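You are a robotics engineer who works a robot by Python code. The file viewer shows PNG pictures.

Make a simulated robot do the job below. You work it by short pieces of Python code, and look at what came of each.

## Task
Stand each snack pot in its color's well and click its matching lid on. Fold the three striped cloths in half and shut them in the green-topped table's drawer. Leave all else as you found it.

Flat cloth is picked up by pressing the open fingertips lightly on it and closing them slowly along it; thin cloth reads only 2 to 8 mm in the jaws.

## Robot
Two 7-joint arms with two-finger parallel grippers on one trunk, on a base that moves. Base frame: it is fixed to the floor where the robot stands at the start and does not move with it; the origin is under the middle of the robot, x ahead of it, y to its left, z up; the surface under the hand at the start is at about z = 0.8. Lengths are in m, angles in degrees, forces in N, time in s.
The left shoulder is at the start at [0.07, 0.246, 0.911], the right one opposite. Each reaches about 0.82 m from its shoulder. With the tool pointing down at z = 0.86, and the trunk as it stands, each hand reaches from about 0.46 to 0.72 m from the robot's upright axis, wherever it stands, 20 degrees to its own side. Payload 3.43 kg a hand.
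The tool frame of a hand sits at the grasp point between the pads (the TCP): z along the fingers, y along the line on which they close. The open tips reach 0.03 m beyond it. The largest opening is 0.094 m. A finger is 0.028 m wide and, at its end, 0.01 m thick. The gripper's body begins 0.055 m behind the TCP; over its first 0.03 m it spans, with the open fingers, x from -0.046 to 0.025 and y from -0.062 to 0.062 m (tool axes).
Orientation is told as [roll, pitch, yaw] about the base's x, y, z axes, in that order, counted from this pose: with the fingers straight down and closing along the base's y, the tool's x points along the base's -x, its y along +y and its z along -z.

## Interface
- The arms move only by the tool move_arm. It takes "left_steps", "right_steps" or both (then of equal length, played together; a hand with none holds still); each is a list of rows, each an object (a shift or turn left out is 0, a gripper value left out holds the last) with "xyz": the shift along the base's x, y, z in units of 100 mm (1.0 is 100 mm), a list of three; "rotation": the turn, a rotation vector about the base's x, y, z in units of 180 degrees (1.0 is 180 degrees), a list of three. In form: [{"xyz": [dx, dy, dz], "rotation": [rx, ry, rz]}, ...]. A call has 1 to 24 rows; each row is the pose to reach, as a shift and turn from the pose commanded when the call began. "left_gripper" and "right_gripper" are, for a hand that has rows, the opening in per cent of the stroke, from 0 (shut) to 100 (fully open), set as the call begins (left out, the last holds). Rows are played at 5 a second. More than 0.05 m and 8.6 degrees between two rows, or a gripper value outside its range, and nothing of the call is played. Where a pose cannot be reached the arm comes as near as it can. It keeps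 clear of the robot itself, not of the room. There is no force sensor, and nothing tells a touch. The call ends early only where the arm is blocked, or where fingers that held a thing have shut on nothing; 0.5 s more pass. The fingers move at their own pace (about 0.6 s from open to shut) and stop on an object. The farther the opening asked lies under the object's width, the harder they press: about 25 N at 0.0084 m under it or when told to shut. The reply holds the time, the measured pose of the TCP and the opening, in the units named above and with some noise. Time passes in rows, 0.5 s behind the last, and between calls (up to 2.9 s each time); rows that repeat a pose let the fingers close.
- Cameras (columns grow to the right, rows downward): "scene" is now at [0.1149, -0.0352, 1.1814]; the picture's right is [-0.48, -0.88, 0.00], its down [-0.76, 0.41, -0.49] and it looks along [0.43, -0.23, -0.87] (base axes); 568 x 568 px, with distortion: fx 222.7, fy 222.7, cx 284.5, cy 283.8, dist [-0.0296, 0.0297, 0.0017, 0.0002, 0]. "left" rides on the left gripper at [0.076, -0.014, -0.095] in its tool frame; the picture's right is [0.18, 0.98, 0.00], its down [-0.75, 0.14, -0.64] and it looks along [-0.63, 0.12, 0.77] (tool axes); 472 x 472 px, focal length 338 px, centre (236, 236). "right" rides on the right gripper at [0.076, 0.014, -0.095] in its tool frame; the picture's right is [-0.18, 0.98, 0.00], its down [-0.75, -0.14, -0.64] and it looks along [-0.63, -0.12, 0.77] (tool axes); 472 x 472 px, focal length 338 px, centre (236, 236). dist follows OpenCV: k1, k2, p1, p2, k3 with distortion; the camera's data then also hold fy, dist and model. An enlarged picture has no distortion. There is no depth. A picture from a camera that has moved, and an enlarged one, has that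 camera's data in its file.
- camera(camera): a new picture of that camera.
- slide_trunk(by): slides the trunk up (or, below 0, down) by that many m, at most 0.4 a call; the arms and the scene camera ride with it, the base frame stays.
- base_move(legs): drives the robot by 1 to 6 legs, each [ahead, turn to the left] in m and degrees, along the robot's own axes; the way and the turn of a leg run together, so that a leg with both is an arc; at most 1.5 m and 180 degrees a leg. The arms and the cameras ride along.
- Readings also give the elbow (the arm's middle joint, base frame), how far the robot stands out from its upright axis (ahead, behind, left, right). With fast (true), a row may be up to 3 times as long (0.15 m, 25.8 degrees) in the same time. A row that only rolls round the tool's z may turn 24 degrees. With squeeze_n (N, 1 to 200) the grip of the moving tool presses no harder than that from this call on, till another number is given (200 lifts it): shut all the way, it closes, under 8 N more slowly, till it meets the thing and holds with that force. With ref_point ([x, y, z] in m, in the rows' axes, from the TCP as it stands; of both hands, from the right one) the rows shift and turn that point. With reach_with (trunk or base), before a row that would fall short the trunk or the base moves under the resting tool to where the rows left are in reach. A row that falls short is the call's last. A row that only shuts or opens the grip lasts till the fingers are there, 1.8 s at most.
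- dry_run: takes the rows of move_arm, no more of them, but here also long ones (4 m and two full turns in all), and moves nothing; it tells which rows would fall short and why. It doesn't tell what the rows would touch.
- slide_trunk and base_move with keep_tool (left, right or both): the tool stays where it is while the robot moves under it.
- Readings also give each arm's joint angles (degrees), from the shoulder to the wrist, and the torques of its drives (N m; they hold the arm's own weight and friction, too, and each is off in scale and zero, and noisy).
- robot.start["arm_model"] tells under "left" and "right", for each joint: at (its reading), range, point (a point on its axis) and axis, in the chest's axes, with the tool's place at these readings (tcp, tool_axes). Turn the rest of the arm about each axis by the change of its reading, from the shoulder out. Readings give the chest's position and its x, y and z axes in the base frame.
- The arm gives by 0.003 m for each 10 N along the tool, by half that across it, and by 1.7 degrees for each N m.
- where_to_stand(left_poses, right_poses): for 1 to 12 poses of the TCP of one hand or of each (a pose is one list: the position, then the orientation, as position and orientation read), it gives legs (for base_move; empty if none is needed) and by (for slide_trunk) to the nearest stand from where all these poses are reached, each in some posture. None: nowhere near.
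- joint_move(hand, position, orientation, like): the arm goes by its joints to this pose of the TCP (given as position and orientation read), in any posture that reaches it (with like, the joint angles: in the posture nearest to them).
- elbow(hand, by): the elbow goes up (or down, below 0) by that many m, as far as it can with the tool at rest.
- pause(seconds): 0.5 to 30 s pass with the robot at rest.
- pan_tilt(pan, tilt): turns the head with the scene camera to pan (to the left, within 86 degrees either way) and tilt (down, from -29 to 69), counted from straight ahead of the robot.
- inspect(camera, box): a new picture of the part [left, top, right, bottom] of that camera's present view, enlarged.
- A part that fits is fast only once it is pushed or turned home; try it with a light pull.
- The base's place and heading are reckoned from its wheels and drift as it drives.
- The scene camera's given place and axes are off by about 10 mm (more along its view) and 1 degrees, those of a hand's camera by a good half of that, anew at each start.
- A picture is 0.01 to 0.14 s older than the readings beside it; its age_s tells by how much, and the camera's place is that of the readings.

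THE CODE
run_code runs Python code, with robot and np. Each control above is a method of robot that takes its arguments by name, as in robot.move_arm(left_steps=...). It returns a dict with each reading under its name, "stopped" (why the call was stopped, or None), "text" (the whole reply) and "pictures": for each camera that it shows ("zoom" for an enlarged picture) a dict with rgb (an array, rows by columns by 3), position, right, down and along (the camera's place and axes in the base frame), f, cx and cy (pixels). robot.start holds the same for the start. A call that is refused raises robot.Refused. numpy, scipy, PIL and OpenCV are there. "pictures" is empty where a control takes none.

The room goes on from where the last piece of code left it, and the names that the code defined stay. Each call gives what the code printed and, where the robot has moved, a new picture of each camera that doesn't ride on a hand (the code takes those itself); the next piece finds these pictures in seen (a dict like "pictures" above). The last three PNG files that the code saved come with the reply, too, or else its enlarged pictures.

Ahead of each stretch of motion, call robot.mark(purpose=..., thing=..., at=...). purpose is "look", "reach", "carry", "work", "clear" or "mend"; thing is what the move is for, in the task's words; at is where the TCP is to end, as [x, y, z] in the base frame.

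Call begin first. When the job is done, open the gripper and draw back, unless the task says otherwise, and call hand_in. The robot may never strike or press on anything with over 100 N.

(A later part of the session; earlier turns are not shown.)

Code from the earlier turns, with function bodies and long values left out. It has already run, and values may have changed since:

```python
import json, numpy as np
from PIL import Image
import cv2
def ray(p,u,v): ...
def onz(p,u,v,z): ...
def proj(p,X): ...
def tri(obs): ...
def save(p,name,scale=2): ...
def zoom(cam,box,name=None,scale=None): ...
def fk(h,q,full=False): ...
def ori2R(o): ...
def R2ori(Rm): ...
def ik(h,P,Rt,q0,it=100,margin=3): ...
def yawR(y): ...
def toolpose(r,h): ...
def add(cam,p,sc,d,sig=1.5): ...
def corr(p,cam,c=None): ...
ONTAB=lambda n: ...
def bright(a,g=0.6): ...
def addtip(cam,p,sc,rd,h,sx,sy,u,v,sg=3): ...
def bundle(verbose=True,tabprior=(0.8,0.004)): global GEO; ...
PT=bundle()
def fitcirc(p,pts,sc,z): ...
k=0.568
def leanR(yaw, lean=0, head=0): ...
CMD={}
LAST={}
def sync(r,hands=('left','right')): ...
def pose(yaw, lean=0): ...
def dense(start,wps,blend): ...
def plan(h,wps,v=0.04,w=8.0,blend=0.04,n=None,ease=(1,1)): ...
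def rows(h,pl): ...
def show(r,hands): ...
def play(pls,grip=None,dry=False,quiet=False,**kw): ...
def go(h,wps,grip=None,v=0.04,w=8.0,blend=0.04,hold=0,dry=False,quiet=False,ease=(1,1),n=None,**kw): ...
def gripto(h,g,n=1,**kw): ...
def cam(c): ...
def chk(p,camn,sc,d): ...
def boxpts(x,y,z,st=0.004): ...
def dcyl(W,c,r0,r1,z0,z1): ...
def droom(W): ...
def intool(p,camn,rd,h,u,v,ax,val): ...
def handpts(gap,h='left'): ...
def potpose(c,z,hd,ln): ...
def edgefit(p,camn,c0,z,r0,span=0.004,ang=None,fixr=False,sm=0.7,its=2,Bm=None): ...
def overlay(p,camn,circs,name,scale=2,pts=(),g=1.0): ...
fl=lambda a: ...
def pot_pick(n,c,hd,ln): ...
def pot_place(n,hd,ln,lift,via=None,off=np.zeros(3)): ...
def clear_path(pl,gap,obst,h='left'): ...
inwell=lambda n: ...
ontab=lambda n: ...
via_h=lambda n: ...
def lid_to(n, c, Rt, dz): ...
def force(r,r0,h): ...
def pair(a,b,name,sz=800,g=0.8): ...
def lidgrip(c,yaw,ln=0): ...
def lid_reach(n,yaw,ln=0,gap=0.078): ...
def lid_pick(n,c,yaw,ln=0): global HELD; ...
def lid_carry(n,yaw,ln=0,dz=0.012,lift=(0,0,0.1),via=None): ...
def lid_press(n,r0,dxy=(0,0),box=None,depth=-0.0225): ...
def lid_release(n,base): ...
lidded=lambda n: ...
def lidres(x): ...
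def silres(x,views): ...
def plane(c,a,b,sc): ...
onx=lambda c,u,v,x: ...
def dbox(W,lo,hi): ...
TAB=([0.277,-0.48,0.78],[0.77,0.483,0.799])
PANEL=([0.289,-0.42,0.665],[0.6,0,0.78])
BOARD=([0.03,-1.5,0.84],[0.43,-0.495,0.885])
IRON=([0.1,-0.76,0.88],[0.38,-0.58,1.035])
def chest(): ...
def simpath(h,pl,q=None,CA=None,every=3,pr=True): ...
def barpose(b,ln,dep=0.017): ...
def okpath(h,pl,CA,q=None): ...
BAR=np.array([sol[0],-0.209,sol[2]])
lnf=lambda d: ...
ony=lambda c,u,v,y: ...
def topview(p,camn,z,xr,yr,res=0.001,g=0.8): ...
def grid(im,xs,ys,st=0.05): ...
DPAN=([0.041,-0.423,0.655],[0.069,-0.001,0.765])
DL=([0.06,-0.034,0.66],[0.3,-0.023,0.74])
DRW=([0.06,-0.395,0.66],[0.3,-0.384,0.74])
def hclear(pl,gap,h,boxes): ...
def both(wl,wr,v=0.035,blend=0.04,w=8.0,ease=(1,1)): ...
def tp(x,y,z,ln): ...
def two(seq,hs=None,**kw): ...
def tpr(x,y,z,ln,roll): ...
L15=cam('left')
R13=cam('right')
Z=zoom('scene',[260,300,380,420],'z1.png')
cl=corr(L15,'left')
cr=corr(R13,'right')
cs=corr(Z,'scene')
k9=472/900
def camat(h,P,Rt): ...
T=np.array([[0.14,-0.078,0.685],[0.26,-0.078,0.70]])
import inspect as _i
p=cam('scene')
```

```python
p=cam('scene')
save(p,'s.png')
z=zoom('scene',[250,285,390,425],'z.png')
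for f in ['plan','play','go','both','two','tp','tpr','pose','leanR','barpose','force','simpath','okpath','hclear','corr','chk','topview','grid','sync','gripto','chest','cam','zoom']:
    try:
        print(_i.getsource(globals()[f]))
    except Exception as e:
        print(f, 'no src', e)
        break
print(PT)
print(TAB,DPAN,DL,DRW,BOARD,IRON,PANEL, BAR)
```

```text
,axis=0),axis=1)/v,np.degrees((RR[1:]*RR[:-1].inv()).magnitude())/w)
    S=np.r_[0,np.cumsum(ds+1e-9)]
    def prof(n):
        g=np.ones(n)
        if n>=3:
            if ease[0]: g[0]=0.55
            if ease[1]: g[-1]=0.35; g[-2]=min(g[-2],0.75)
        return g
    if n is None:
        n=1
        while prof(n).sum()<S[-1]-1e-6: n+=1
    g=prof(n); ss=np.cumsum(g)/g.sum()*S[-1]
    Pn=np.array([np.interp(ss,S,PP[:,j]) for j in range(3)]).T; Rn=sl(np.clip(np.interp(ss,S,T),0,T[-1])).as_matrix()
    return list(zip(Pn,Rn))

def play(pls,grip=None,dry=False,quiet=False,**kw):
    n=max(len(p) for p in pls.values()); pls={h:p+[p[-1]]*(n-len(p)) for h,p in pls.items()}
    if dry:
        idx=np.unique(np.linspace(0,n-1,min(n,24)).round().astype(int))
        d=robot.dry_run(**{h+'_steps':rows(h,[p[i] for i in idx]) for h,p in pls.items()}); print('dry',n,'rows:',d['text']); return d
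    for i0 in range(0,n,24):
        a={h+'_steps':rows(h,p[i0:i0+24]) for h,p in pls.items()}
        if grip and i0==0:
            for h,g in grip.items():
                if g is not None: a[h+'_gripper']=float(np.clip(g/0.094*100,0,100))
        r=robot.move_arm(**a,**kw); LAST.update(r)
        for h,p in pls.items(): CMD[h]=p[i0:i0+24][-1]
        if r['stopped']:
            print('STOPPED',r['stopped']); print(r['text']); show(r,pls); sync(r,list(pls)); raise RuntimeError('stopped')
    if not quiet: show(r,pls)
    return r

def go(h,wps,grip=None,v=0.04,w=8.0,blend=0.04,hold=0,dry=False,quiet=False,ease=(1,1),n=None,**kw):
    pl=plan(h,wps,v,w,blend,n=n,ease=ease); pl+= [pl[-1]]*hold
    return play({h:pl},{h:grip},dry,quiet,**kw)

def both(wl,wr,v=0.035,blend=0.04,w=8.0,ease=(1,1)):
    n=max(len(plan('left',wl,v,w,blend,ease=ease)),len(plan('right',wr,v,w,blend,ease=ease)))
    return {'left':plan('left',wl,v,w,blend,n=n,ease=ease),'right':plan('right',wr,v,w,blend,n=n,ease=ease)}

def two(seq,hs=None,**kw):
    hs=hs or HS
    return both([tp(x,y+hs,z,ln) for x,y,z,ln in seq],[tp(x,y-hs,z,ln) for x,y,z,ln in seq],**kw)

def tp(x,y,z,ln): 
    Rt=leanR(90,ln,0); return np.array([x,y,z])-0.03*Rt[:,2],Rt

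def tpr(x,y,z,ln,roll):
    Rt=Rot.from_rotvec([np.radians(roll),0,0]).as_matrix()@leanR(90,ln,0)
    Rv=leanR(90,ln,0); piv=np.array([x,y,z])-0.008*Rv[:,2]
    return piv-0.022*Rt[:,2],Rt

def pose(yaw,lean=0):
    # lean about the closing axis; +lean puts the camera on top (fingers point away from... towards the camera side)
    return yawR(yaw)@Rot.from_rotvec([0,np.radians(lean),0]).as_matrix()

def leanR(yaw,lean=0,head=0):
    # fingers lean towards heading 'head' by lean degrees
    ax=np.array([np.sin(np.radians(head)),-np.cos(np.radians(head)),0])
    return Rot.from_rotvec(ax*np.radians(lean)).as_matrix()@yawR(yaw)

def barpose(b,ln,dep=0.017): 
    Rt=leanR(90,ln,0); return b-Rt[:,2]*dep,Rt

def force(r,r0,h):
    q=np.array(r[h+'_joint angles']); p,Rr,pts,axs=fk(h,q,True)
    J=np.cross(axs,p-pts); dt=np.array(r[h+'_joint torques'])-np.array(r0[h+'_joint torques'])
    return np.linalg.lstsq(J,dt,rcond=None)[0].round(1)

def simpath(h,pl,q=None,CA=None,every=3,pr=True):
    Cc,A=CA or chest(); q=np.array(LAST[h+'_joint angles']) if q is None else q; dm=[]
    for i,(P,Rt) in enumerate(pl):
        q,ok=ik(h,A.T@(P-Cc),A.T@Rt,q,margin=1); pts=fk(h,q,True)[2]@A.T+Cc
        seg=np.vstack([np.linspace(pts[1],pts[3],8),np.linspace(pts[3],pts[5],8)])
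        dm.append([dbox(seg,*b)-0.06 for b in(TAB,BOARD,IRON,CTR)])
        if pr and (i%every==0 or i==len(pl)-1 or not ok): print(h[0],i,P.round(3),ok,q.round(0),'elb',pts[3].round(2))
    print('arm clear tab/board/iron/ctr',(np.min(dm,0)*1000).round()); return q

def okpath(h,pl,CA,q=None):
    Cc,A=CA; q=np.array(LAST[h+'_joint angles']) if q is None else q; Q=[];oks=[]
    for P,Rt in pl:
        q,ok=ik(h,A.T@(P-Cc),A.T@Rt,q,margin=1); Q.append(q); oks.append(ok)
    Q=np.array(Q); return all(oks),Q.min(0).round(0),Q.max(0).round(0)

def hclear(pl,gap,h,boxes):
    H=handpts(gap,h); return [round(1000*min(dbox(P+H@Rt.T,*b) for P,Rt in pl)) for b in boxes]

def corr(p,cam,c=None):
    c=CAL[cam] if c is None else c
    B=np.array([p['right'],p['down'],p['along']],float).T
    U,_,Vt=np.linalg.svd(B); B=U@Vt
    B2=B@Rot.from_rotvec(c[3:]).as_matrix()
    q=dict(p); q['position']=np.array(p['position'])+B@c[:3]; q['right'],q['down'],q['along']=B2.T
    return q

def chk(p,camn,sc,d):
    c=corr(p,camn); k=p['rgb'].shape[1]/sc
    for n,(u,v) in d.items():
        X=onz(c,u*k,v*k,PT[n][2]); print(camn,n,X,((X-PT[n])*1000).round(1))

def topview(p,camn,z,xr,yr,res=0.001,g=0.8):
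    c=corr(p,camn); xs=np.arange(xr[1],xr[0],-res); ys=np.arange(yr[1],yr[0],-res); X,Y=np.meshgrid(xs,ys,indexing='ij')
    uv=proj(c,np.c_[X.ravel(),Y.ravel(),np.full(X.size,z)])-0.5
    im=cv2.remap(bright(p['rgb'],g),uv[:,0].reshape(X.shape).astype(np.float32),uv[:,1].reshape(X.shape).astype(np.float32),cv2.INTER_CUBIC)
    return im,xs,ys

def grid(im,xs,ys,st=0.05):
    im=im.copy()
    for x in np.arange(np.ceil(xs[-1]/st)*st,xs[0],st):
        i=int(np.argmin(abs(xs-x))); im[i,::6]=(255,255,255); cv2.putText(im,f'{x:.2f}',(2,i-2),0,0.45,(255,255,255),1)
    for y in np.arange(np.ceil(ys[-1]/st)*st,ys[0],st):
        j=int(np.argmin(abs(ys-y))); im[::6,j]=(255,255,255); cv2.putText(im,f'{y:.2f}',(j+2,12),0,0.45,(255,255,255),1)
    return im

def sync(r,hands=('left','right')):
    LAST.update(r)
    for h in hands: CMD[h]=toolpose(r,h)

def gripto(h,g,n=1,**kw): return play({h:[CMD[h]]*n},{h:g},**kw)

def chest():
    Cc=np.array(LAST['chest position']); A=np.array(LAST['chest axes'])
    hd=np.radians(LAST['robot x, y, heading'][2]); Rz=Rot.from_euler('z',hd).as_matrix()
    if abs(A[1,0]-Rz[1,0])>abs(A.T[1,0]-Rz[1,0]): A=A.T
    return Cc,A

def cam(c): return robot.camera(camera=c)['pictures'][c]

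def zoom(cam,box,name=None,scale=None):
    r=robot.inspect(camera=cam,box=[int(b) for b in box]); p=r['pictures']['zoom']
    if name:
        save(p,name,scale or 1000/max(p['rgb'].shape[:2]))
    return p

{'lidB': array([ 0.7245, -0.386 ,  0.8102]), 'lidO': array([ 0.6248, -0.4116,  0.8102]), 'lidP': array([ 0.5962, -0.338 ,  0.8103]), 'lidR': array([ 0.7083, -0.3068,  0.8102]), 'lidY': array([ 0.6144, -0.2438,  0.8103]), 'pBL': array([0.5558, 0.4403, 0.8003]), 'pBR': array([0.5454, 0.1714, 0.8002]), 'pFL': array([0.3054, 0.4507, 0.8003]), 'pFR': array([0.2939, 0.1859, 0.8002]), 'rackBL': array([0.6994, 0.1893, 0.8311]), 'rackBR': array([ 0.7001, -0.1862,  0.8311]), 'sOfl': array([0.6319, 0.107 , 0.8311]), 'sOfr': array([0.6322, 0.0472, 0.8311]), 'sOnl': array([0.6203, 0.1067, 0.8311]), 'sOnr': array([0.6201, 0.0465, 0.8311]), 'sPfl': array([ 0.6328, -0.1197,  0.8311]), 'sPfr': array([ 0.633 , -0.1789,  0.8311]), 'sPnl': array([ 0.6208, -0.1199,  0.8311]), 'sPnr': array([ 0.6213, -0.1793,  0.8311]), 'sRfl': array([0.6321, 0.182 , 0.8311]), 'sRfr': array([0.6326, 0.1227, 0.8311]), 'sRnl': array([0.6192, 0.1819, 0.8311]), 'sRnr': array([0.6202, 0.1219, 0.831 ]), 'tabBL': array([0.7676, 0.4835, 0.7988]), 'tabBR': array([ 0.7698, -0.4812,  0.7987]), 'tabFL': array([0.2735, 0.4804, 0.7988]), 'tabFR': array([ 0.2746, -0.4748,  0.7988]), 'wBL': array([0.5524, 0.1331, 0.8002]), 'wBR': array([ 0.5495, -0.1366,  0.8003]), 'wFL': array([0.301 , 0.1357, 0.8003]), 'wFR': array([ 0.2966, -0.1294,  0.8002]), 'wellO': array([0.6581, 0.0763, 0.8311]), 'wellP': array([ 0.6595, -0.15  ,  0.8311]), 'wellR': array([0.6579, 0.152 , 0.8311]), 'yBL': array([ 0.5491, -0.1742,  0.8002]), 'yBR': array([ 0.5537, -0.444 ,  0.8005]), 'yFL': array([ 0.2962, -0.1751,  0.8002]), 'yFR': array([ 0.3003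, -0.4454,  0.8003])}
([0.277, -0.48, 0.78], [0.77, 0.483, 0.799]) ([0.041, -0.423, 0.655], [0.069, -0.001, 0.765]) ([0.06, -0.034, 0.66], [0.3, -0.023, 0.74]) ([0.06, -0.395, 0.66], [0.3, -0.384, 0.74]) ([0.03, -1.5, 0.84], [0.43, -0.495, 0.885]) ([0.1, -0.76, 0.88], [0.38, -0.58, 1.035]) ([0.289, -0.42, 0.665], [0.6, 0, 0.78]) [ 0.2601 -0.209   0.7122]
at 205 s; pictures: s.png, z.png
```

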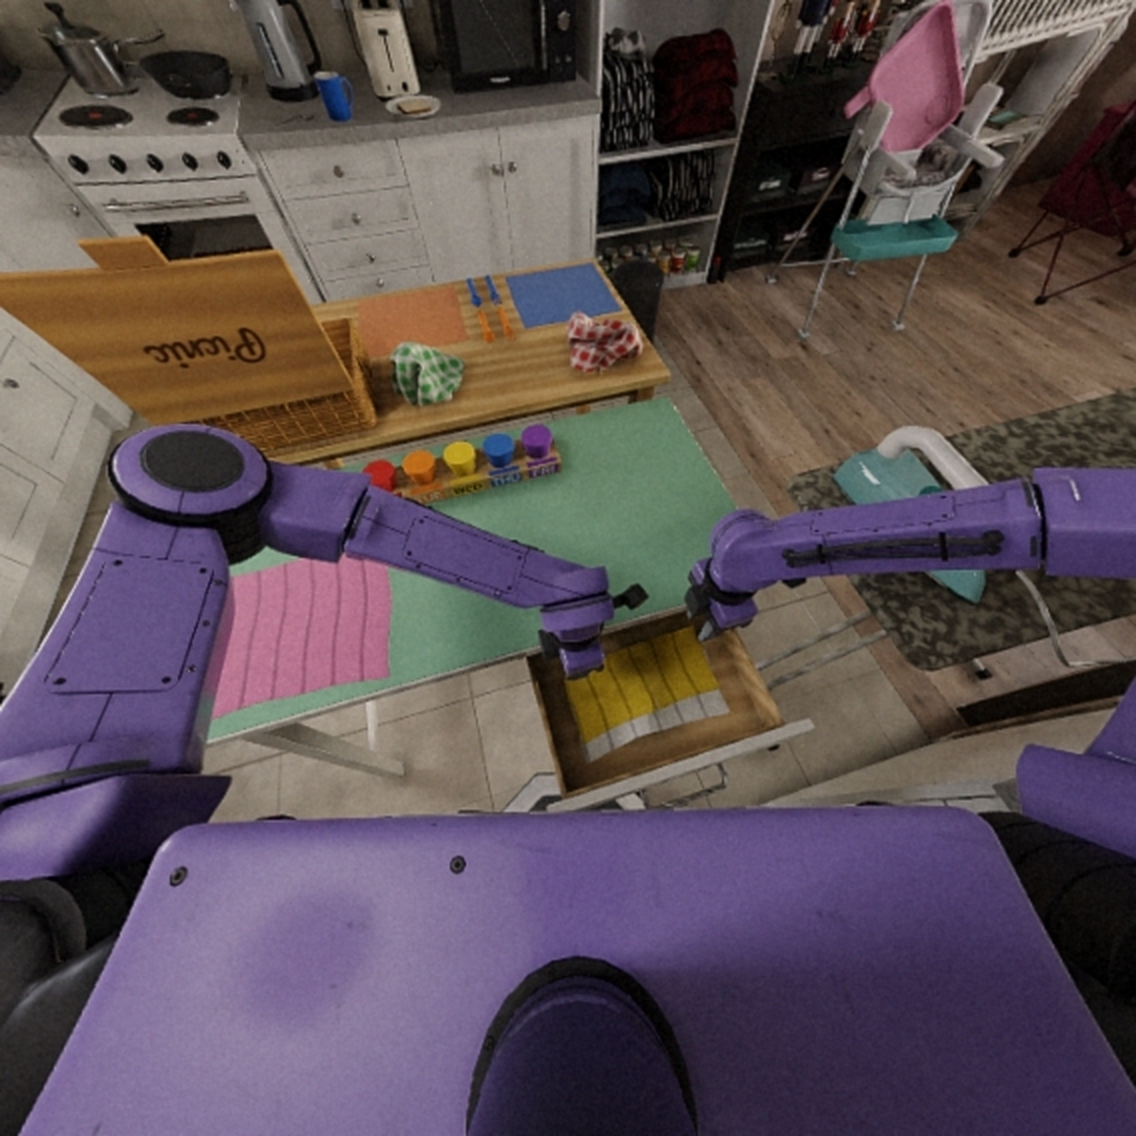

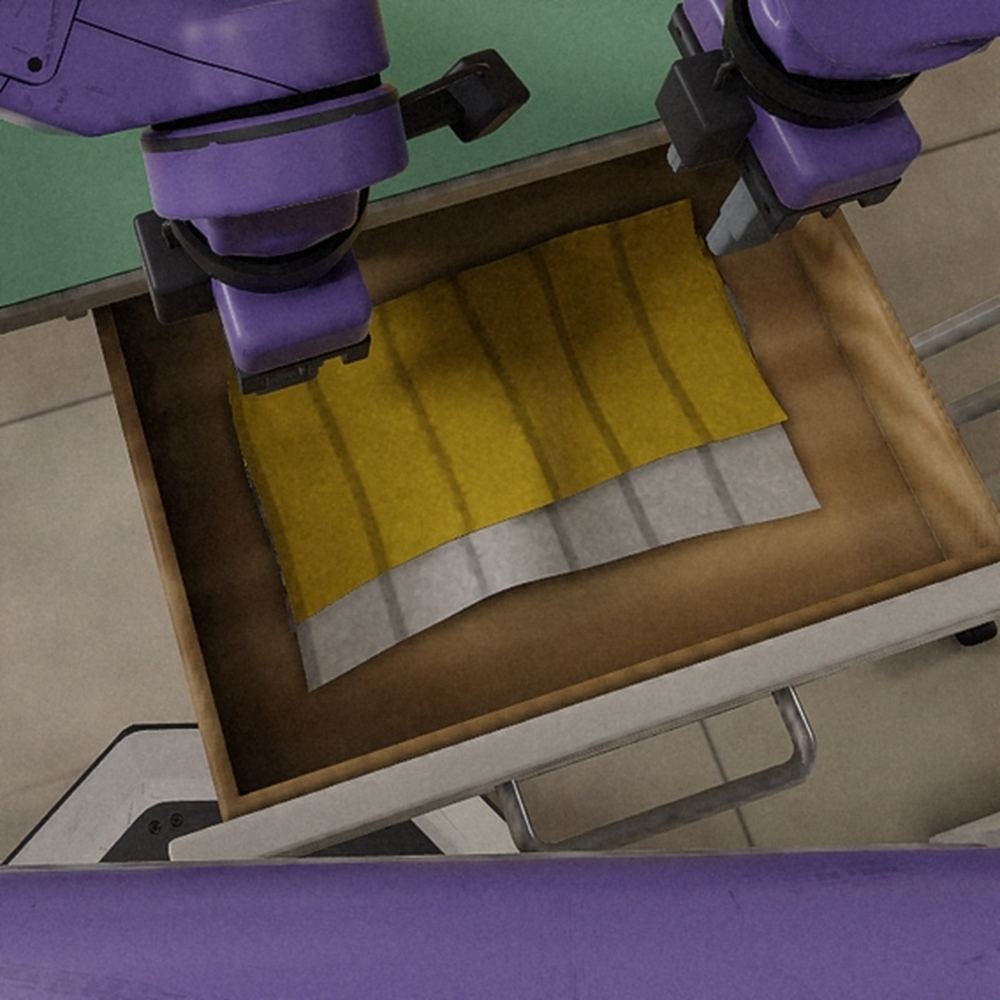

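```python
P=np.array([0.22,0.03,0.84]); Rl=pose(60,48)
pl=plan('left',[(P,Rl)],v=0.04,w=8.0)
print(len(pl), okpath('left',pl,chest()), hclear(pl,0.045,'left',[TAB,DPAN,DL,DRW]))
play({'left':pl},dry=True)
```

```text
9 (True, array([ 80.,  18.,  52., 116.,  58.,  32., -90.]), array([ 94.,  66.,  60., 128., 109.,  70.,   3.])) [24, 126, 69, 274]
dry 9 rows: every row is in reach
at 205 s; pictures: scene
```

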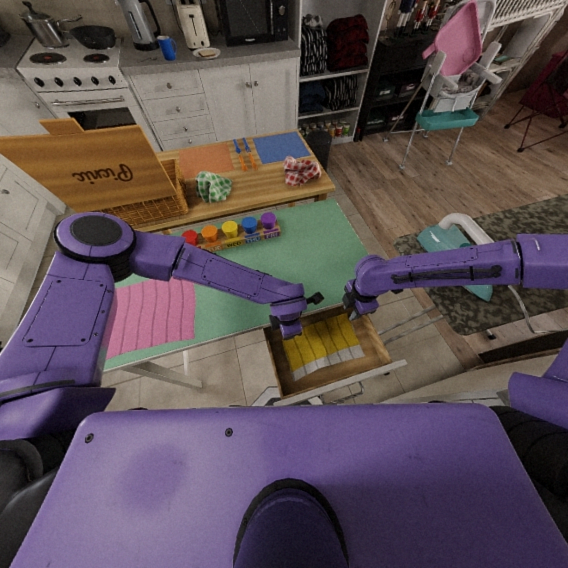

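```python
robot.mark(purpose='look',thing='yellow striped cloth',at=P.tolist())
r=play({'left':pl},{'left':0.045})
pl_=cam('left'); save(pl_,'l.png')
zl=zoom('left',[80,30,290,240],'zl.png')
zs=zoom('scene',[250,285,390,425],'z.png')
```

```text
left pos [0.2202, 0.0299, 0.8416] ori [-0.6, 48.0, 59.9] gap 0.0446 err mm [ 0.2 -0.1  1.6] q [79.6, 66.4, 57.7, 124.8, 108.2, 35.8, -89.2]
at 207 s; pictures: scene, l.png, zl.png, z.png
```

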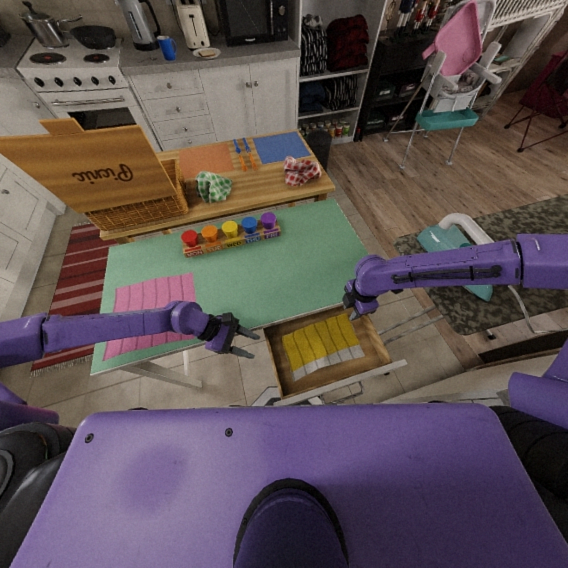

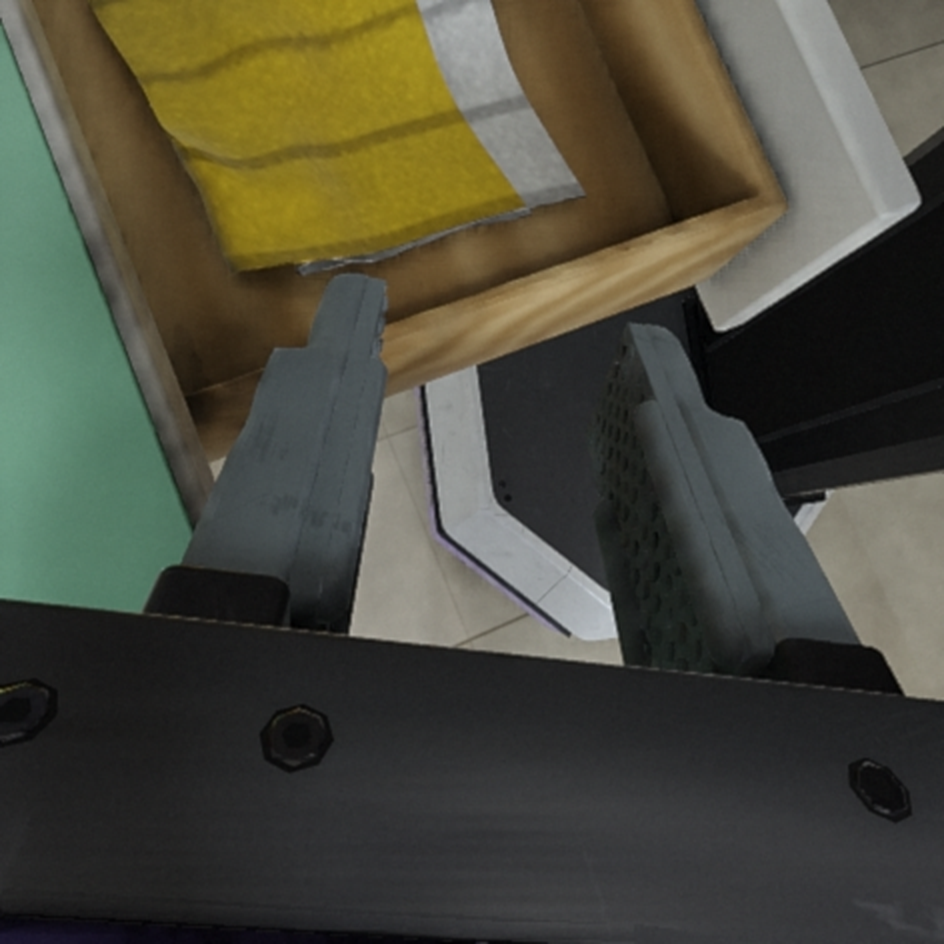

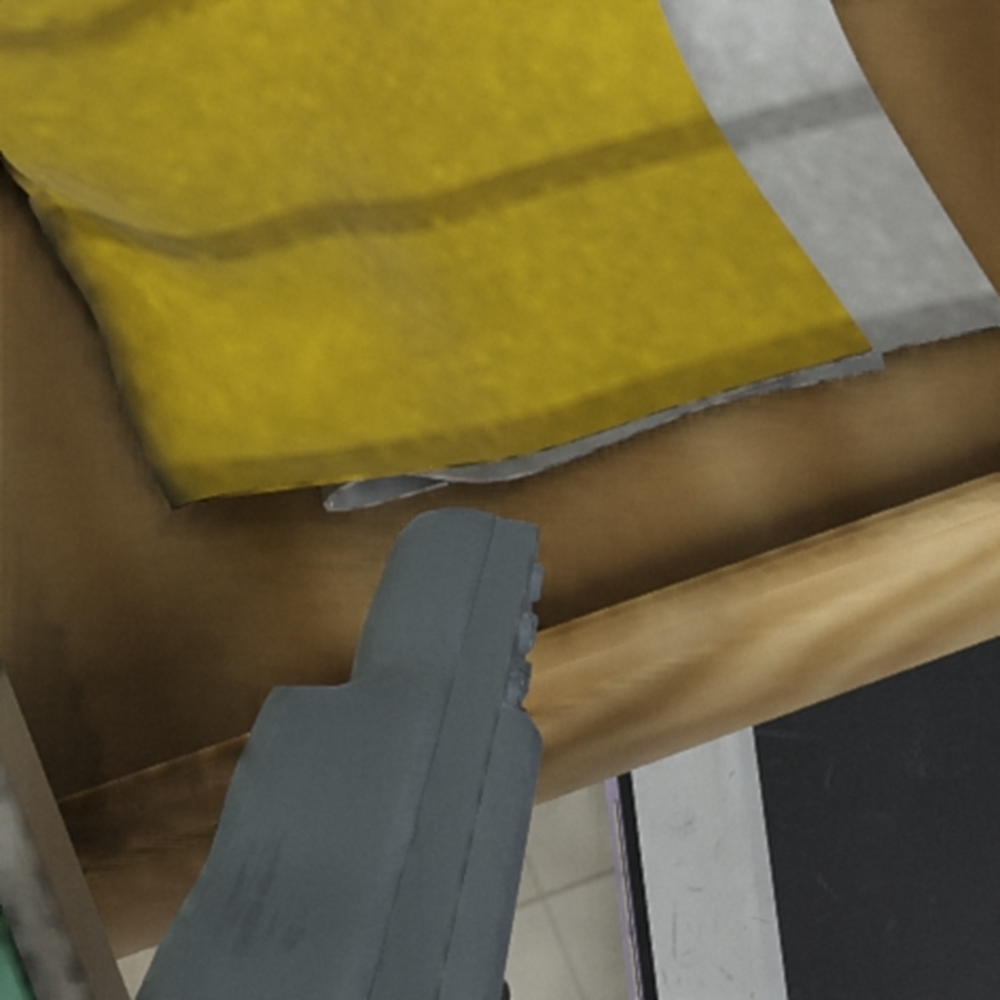

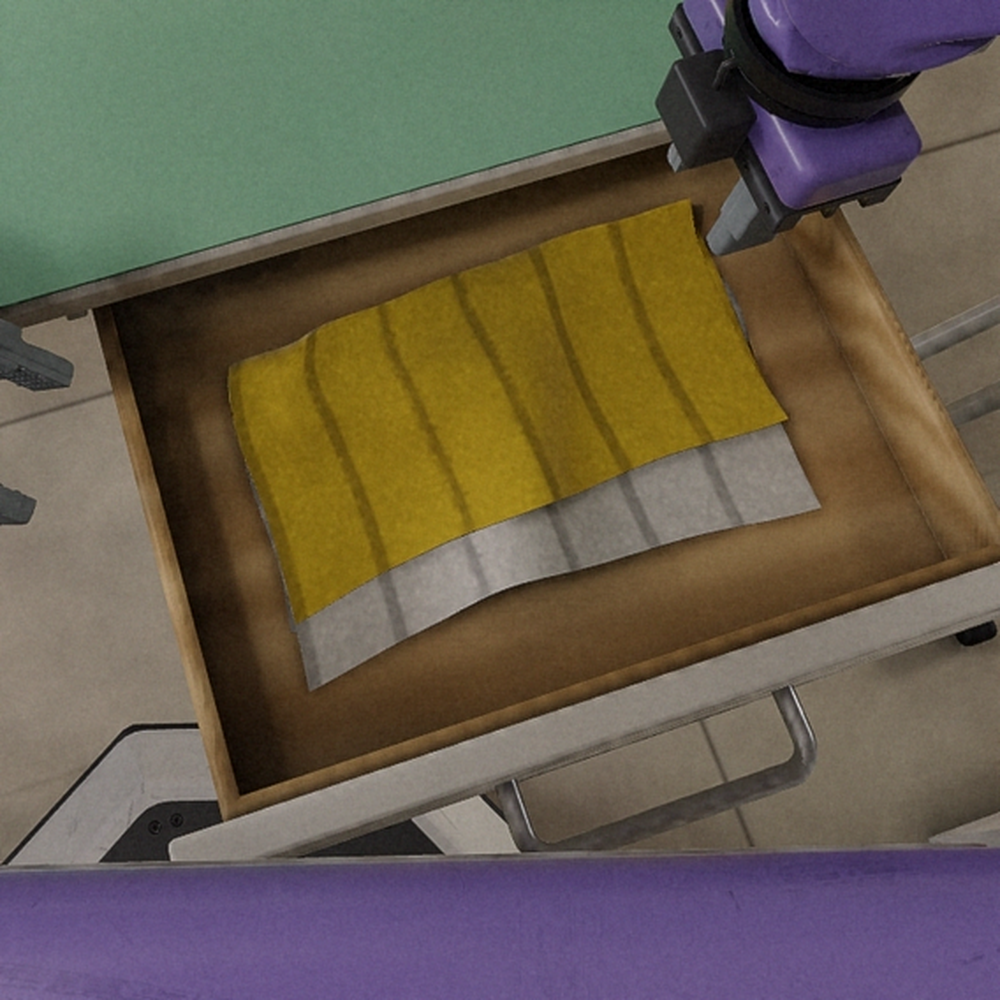

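```python
za=zoom('left',[105,95,190,180]); zb=zoom('left',[185,70,275,160])
pair(za,zb,'a.png',900,0.6)
zc=zoom('left',[40,0,140,100]); zd=zoom('left',[70,50,160,140])
pair(zc,zd,'b.png',900,0.6)
c=corr(pl_,'left'); print(c['position'],c['along'])
pr=cam('right'); save(pr,'r.png')
```

```text
[0.2447 0.0389 0.9523] [-0.1692 -0.0699 -0.9831]
at 207 s; pictures: a.png, b.png, r.png
```

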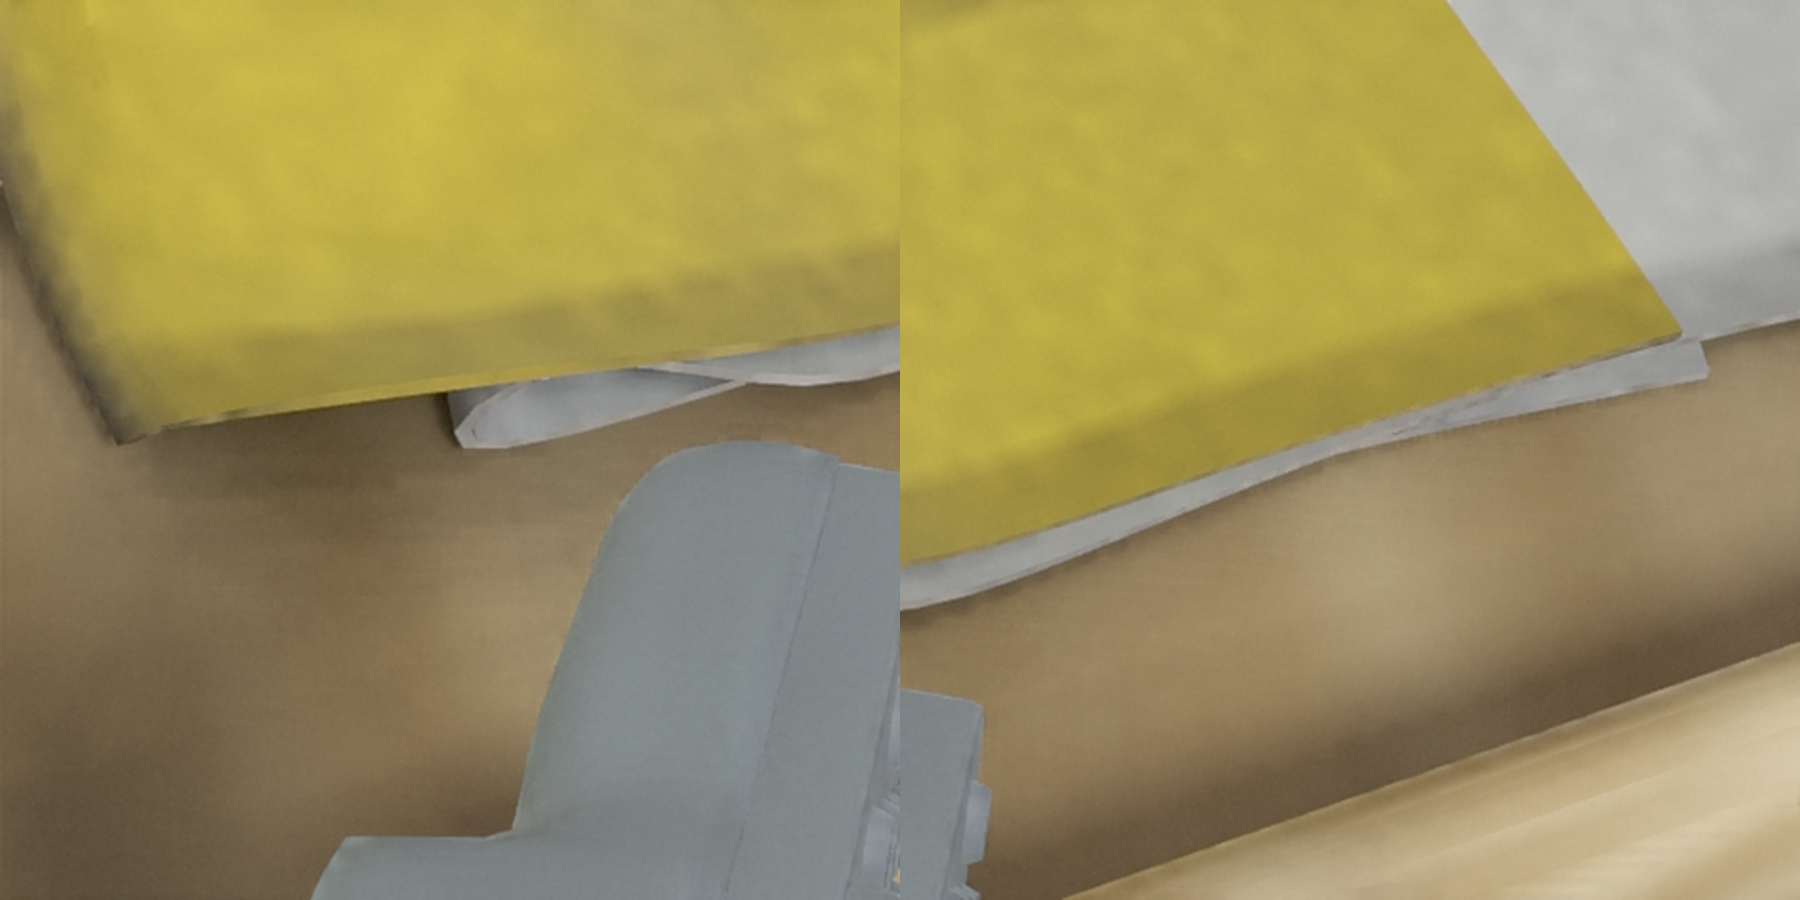

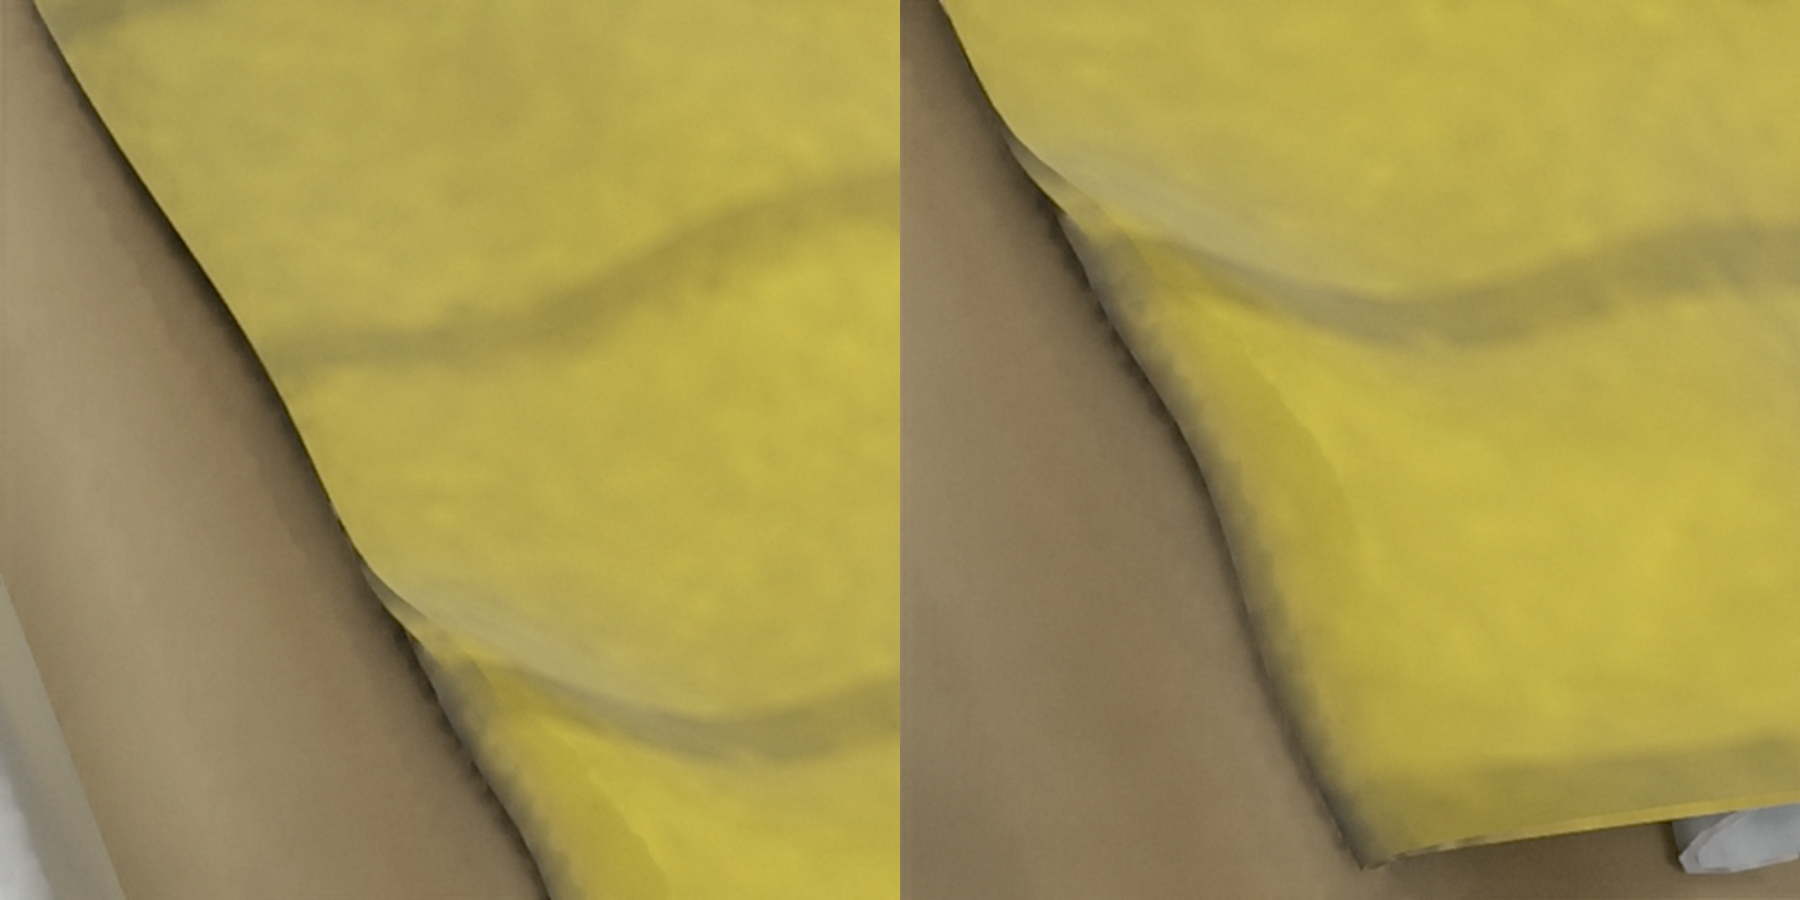

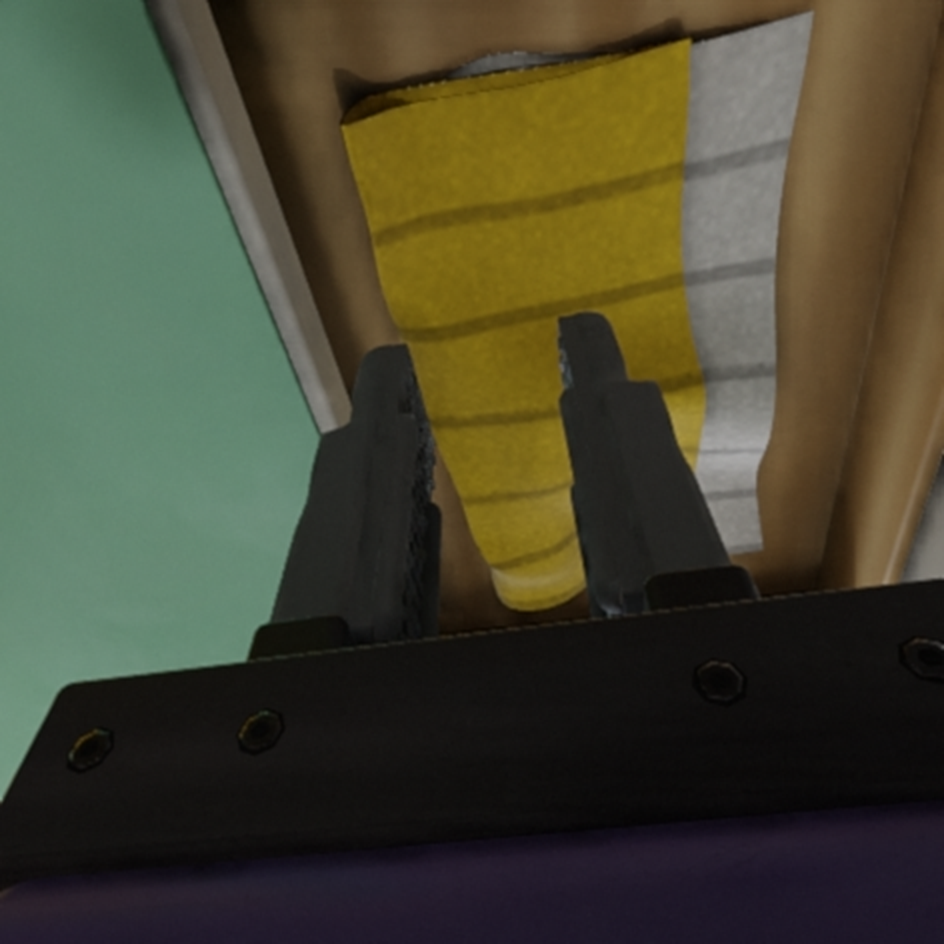

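```python
def avgzoom(camn,box,n=6):
    ps=[zoom(camn,box) for _ in range(n)]
    q=dict(ps[0]); q['rgb']=np.mean([p['rgb'].astype(np.float32) for p in ps],0); q['stack']=ps
    return q
A_=avgzoom('left',[40,0,290,170],6)
B_=avgzoom('scene',[275,325,335,385],10)
print(A_['rgb'].shape,B_['rgb'].shape,A_['f'],B_['f'],B_['position'])
def sv(q,name,g=0.7):
    im=np.clip(q['rgb'],0,255); im=(255*(im/255)**g).astype(np.uint8); Image.fromarray(im).resize((1000,int(1000*im.shape[0]/im.shape[1])),Image.LANCZOS).save(name)
sv(A_,'a.png'); sv(B_,'b.png')
print([ (p['position'],p['along']) for p in A_['stack']][:3])
```

```text
(472, 472, 3) (568, 568, 3) 637.7 2097.8 [ 0.0217 -0.0327  1.4622]
[(array([0.241 , 0.0409, 0.962 ]), array([-0.1694, -0.0736, -0.9828])), (array([0.241 , 0.0409, 0.962 ]), array([-0.1694, -0.0736, -0.9828])), (array([0.241 , 0.0409, 0.962 ]), array([-0.1694, -0.0736, -0.9828]))]
at 207 s; pictures: a.png, b.png
```

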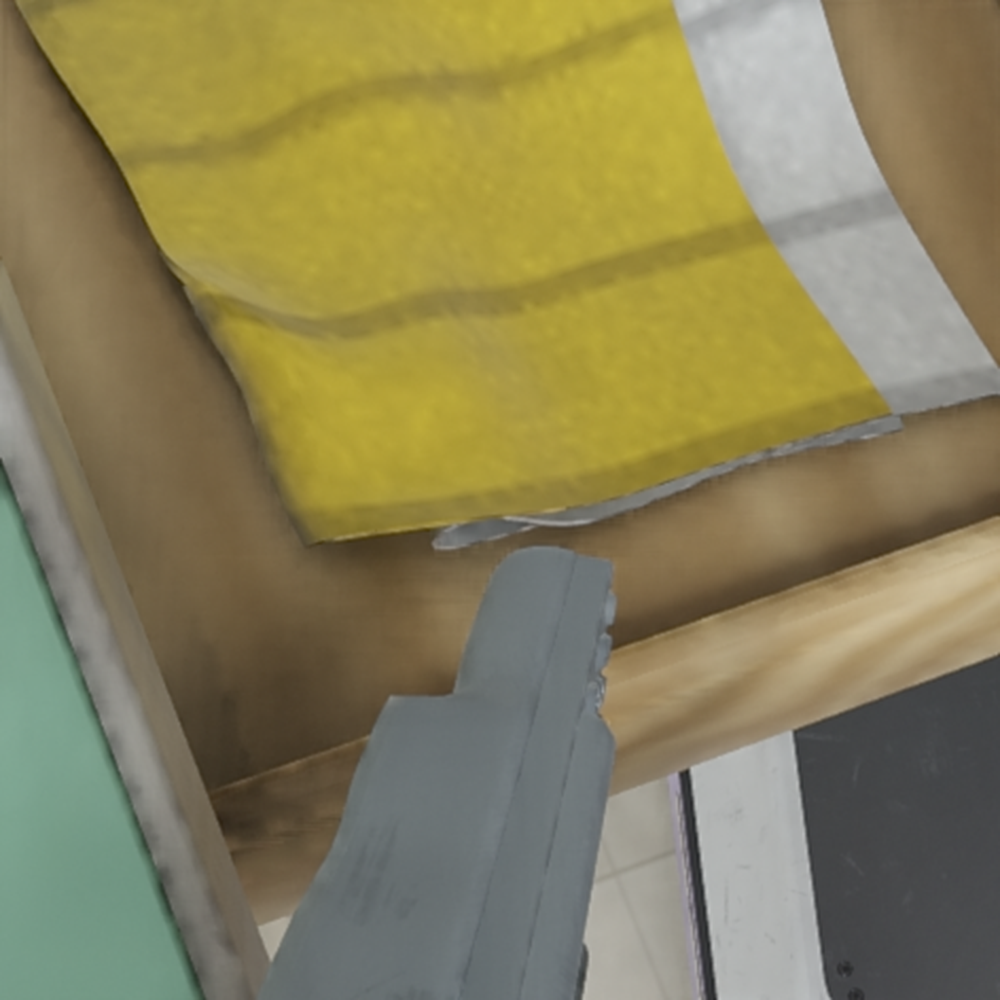

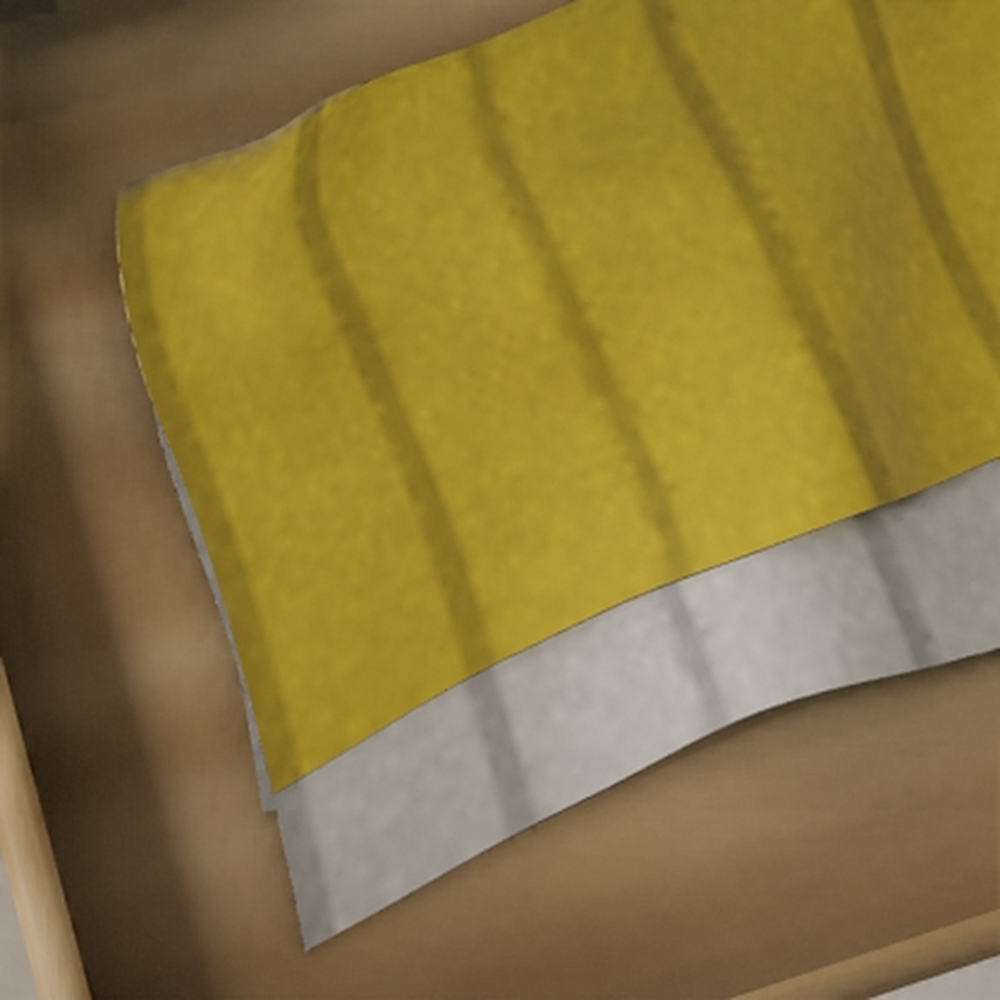

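```python
from scipy.ndimage import gaussian_filter as gf
def warp(q,camn,z,xs,ys):
    c=corr(q,camn); X,Y=np.meshgrid(xs,ys,indexing='ij'); Z=np.broadcast_to(z,X.shape)
    uv=proj(c,np.c_[X.ravel(),Y.ravel(),Z.ravel()])-0.5
    g=q['rgb'][...,:2].astype(np.float32).mean(2)
    return cv2.remap(np.log(g+5),uv[:,0].reshape(X.shape).astype(np.float32),uv[:,1].reshape(X.shape).astype(np.float32),cv2.INTER_CUBIC,borderMode=cv2.BORDER_REPLICATE)
xs=np.arange(0.29,0.09,-0.0005); ys=np.arange(-0.05,-0.23,-0.0005); zs=np.arange(0.672,0.745,0.0007)
S=[]
for z in zs:
    a=warp(A_,'left',z,xs,ys); b=warp(B_,'scene',z,xs,ys)
    a=gf(a,1.5)-gf(a,8); b=gf(b,1.5)-gf(b,8)
    s=10
    S.append(gf(a*b,s)/np.sqrt(gf(a*a,s)*gf(b*b,s)+1e-12))
S=np.array(S); Zb=zs[S.argmax(0)]; Sm=S.max(0)
import matplotlib; matplotlib.use('Agg'); import matplotlib.pyplot as plt
fig,ax=plt.subplots(1,2,figsize=(16,8))
m=ax[0].imshow(np.where(Sm>0.45,Zb,np.nan),extent=[ys[0],ys[-1],xs[-1],xs[0]],cmap='turbo',vmin=0.678,vmax=0.73); plt.colorbar(m)
ax[1].imshow(Sm,extent=[ys[0],ys[-1],xs[-1],xs[0]])
plt.tight_layout(); plt.savefig('a.png',dpi=90)
```

```text
Traceback (most recent call last):
  File "code89", line 15, in <module>
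    import matplotlib; matplotlib.use('Agg'); import matplotlib.pyplot as plt
    ^^^^^^^^^^^^^^^^^
ModuleNotFoundError: No module named 'matplotlib'
at 207 s; pictures: none, as the robot has not moved
```

```python
def hm(Zb,Sm,xs,ys,name,th=0.45,lo=0.678,hi=0.73):
    v=np.clip((Zb-lo)/(hi-lo),0,1); im=cv2.applyColorMap((v*255).astype(np.uint8),cv2.COLORMAP_TURBO)[...,::-1].copy(); im[Sm<th]=40
    im=cv2.resize(im,None,fx=2.5,fy=2.5,interpolation=cv2.INTER_NEAREST)
    X2=np.interp(np.arange(im.shape[0])/2.5,np.arange(len(xs)),xs); Y2=np.interp(np.arange(im.shape[1])/2.5,np.arange(len(ys)),ys)
    Image.fromarray(grid(im,X2,Y2,0.02)).save(name)
hm(Zb,Sm,xs,ys,'a.png')
print('     '+' '.join(f'{y:6.3f}' for y in ys[40::20]))
for i in range(30,len(xs)-40,20):
    print(f'{xs[i]:.3f}',' '.join((f'{(Zb[i,j]-0.679)*1000:6.0f}' if Sm[i,j]>0.45 else '     .') for j in range(40,len(ys),20)))
```

```text
-0.070 -0.080 -0.090 -0.100 -0.110 -0.120 -0.130 -0.140 -0.150 -0.160 -0.170 -0.180 -0.190 -0.200 -0.210 -0.220
0.275     -4     -5     43     41      .      .      .     22     19     17     15     14      .      .      .      .
0.265     -3      .     13     13     16     20     23     22     19     17     16     14     13      .      .      .
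0.255      .     20     17     14     15     21     26     22     19     20     20     15     14      .      .      .
0.245     22     22     21     18     23     26     27     23     22     21     21     20     18      .      .      .
0.235     22     22     22     22     24     24     23     20     21     22     22     21     19      .      .      .
0.225     11      8     20     21     22     22     22     20     21     23     24     23      .      .      .      .
0.215      8      6     17     17     19     19     18     18     20     23     23     23      .      .      .      .
0.205      4      3     11     10     12     12     11     11     20     20     20     20      .      .      .      .
0.195      2      2      6      6      6      8      8      8     10     15     15     16      .      .      .      .
0.185      1      2      4      4      4      6      6      6      7     12     12     13      .      .      .      .
0.175      1      2      4      4      4      5      5      4      4     10     11     11      .      .      .      .
0.165     -1      1      4      4      4      4      4      4      5     11     12     12      .      .      .      .
0.155     -1     -1      4      3      3      4      4      4      6     13     13     13      .      .      .      .
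0.145     -1      1      4      3      2      3      3      5      7     14     14     14      .      .      .      .
0.135     -1      1      3      2      1      2      2      4      7     15     15      .      .      .      .      .
0.125     -1      0      1      1      1      2      2      4      8     14      .     40      .      .      .      .
0.115     -1      0      0      1      1      1      3      4      8     14      .     42     53      .      .      .
at 207 s; pictures: a.png
```

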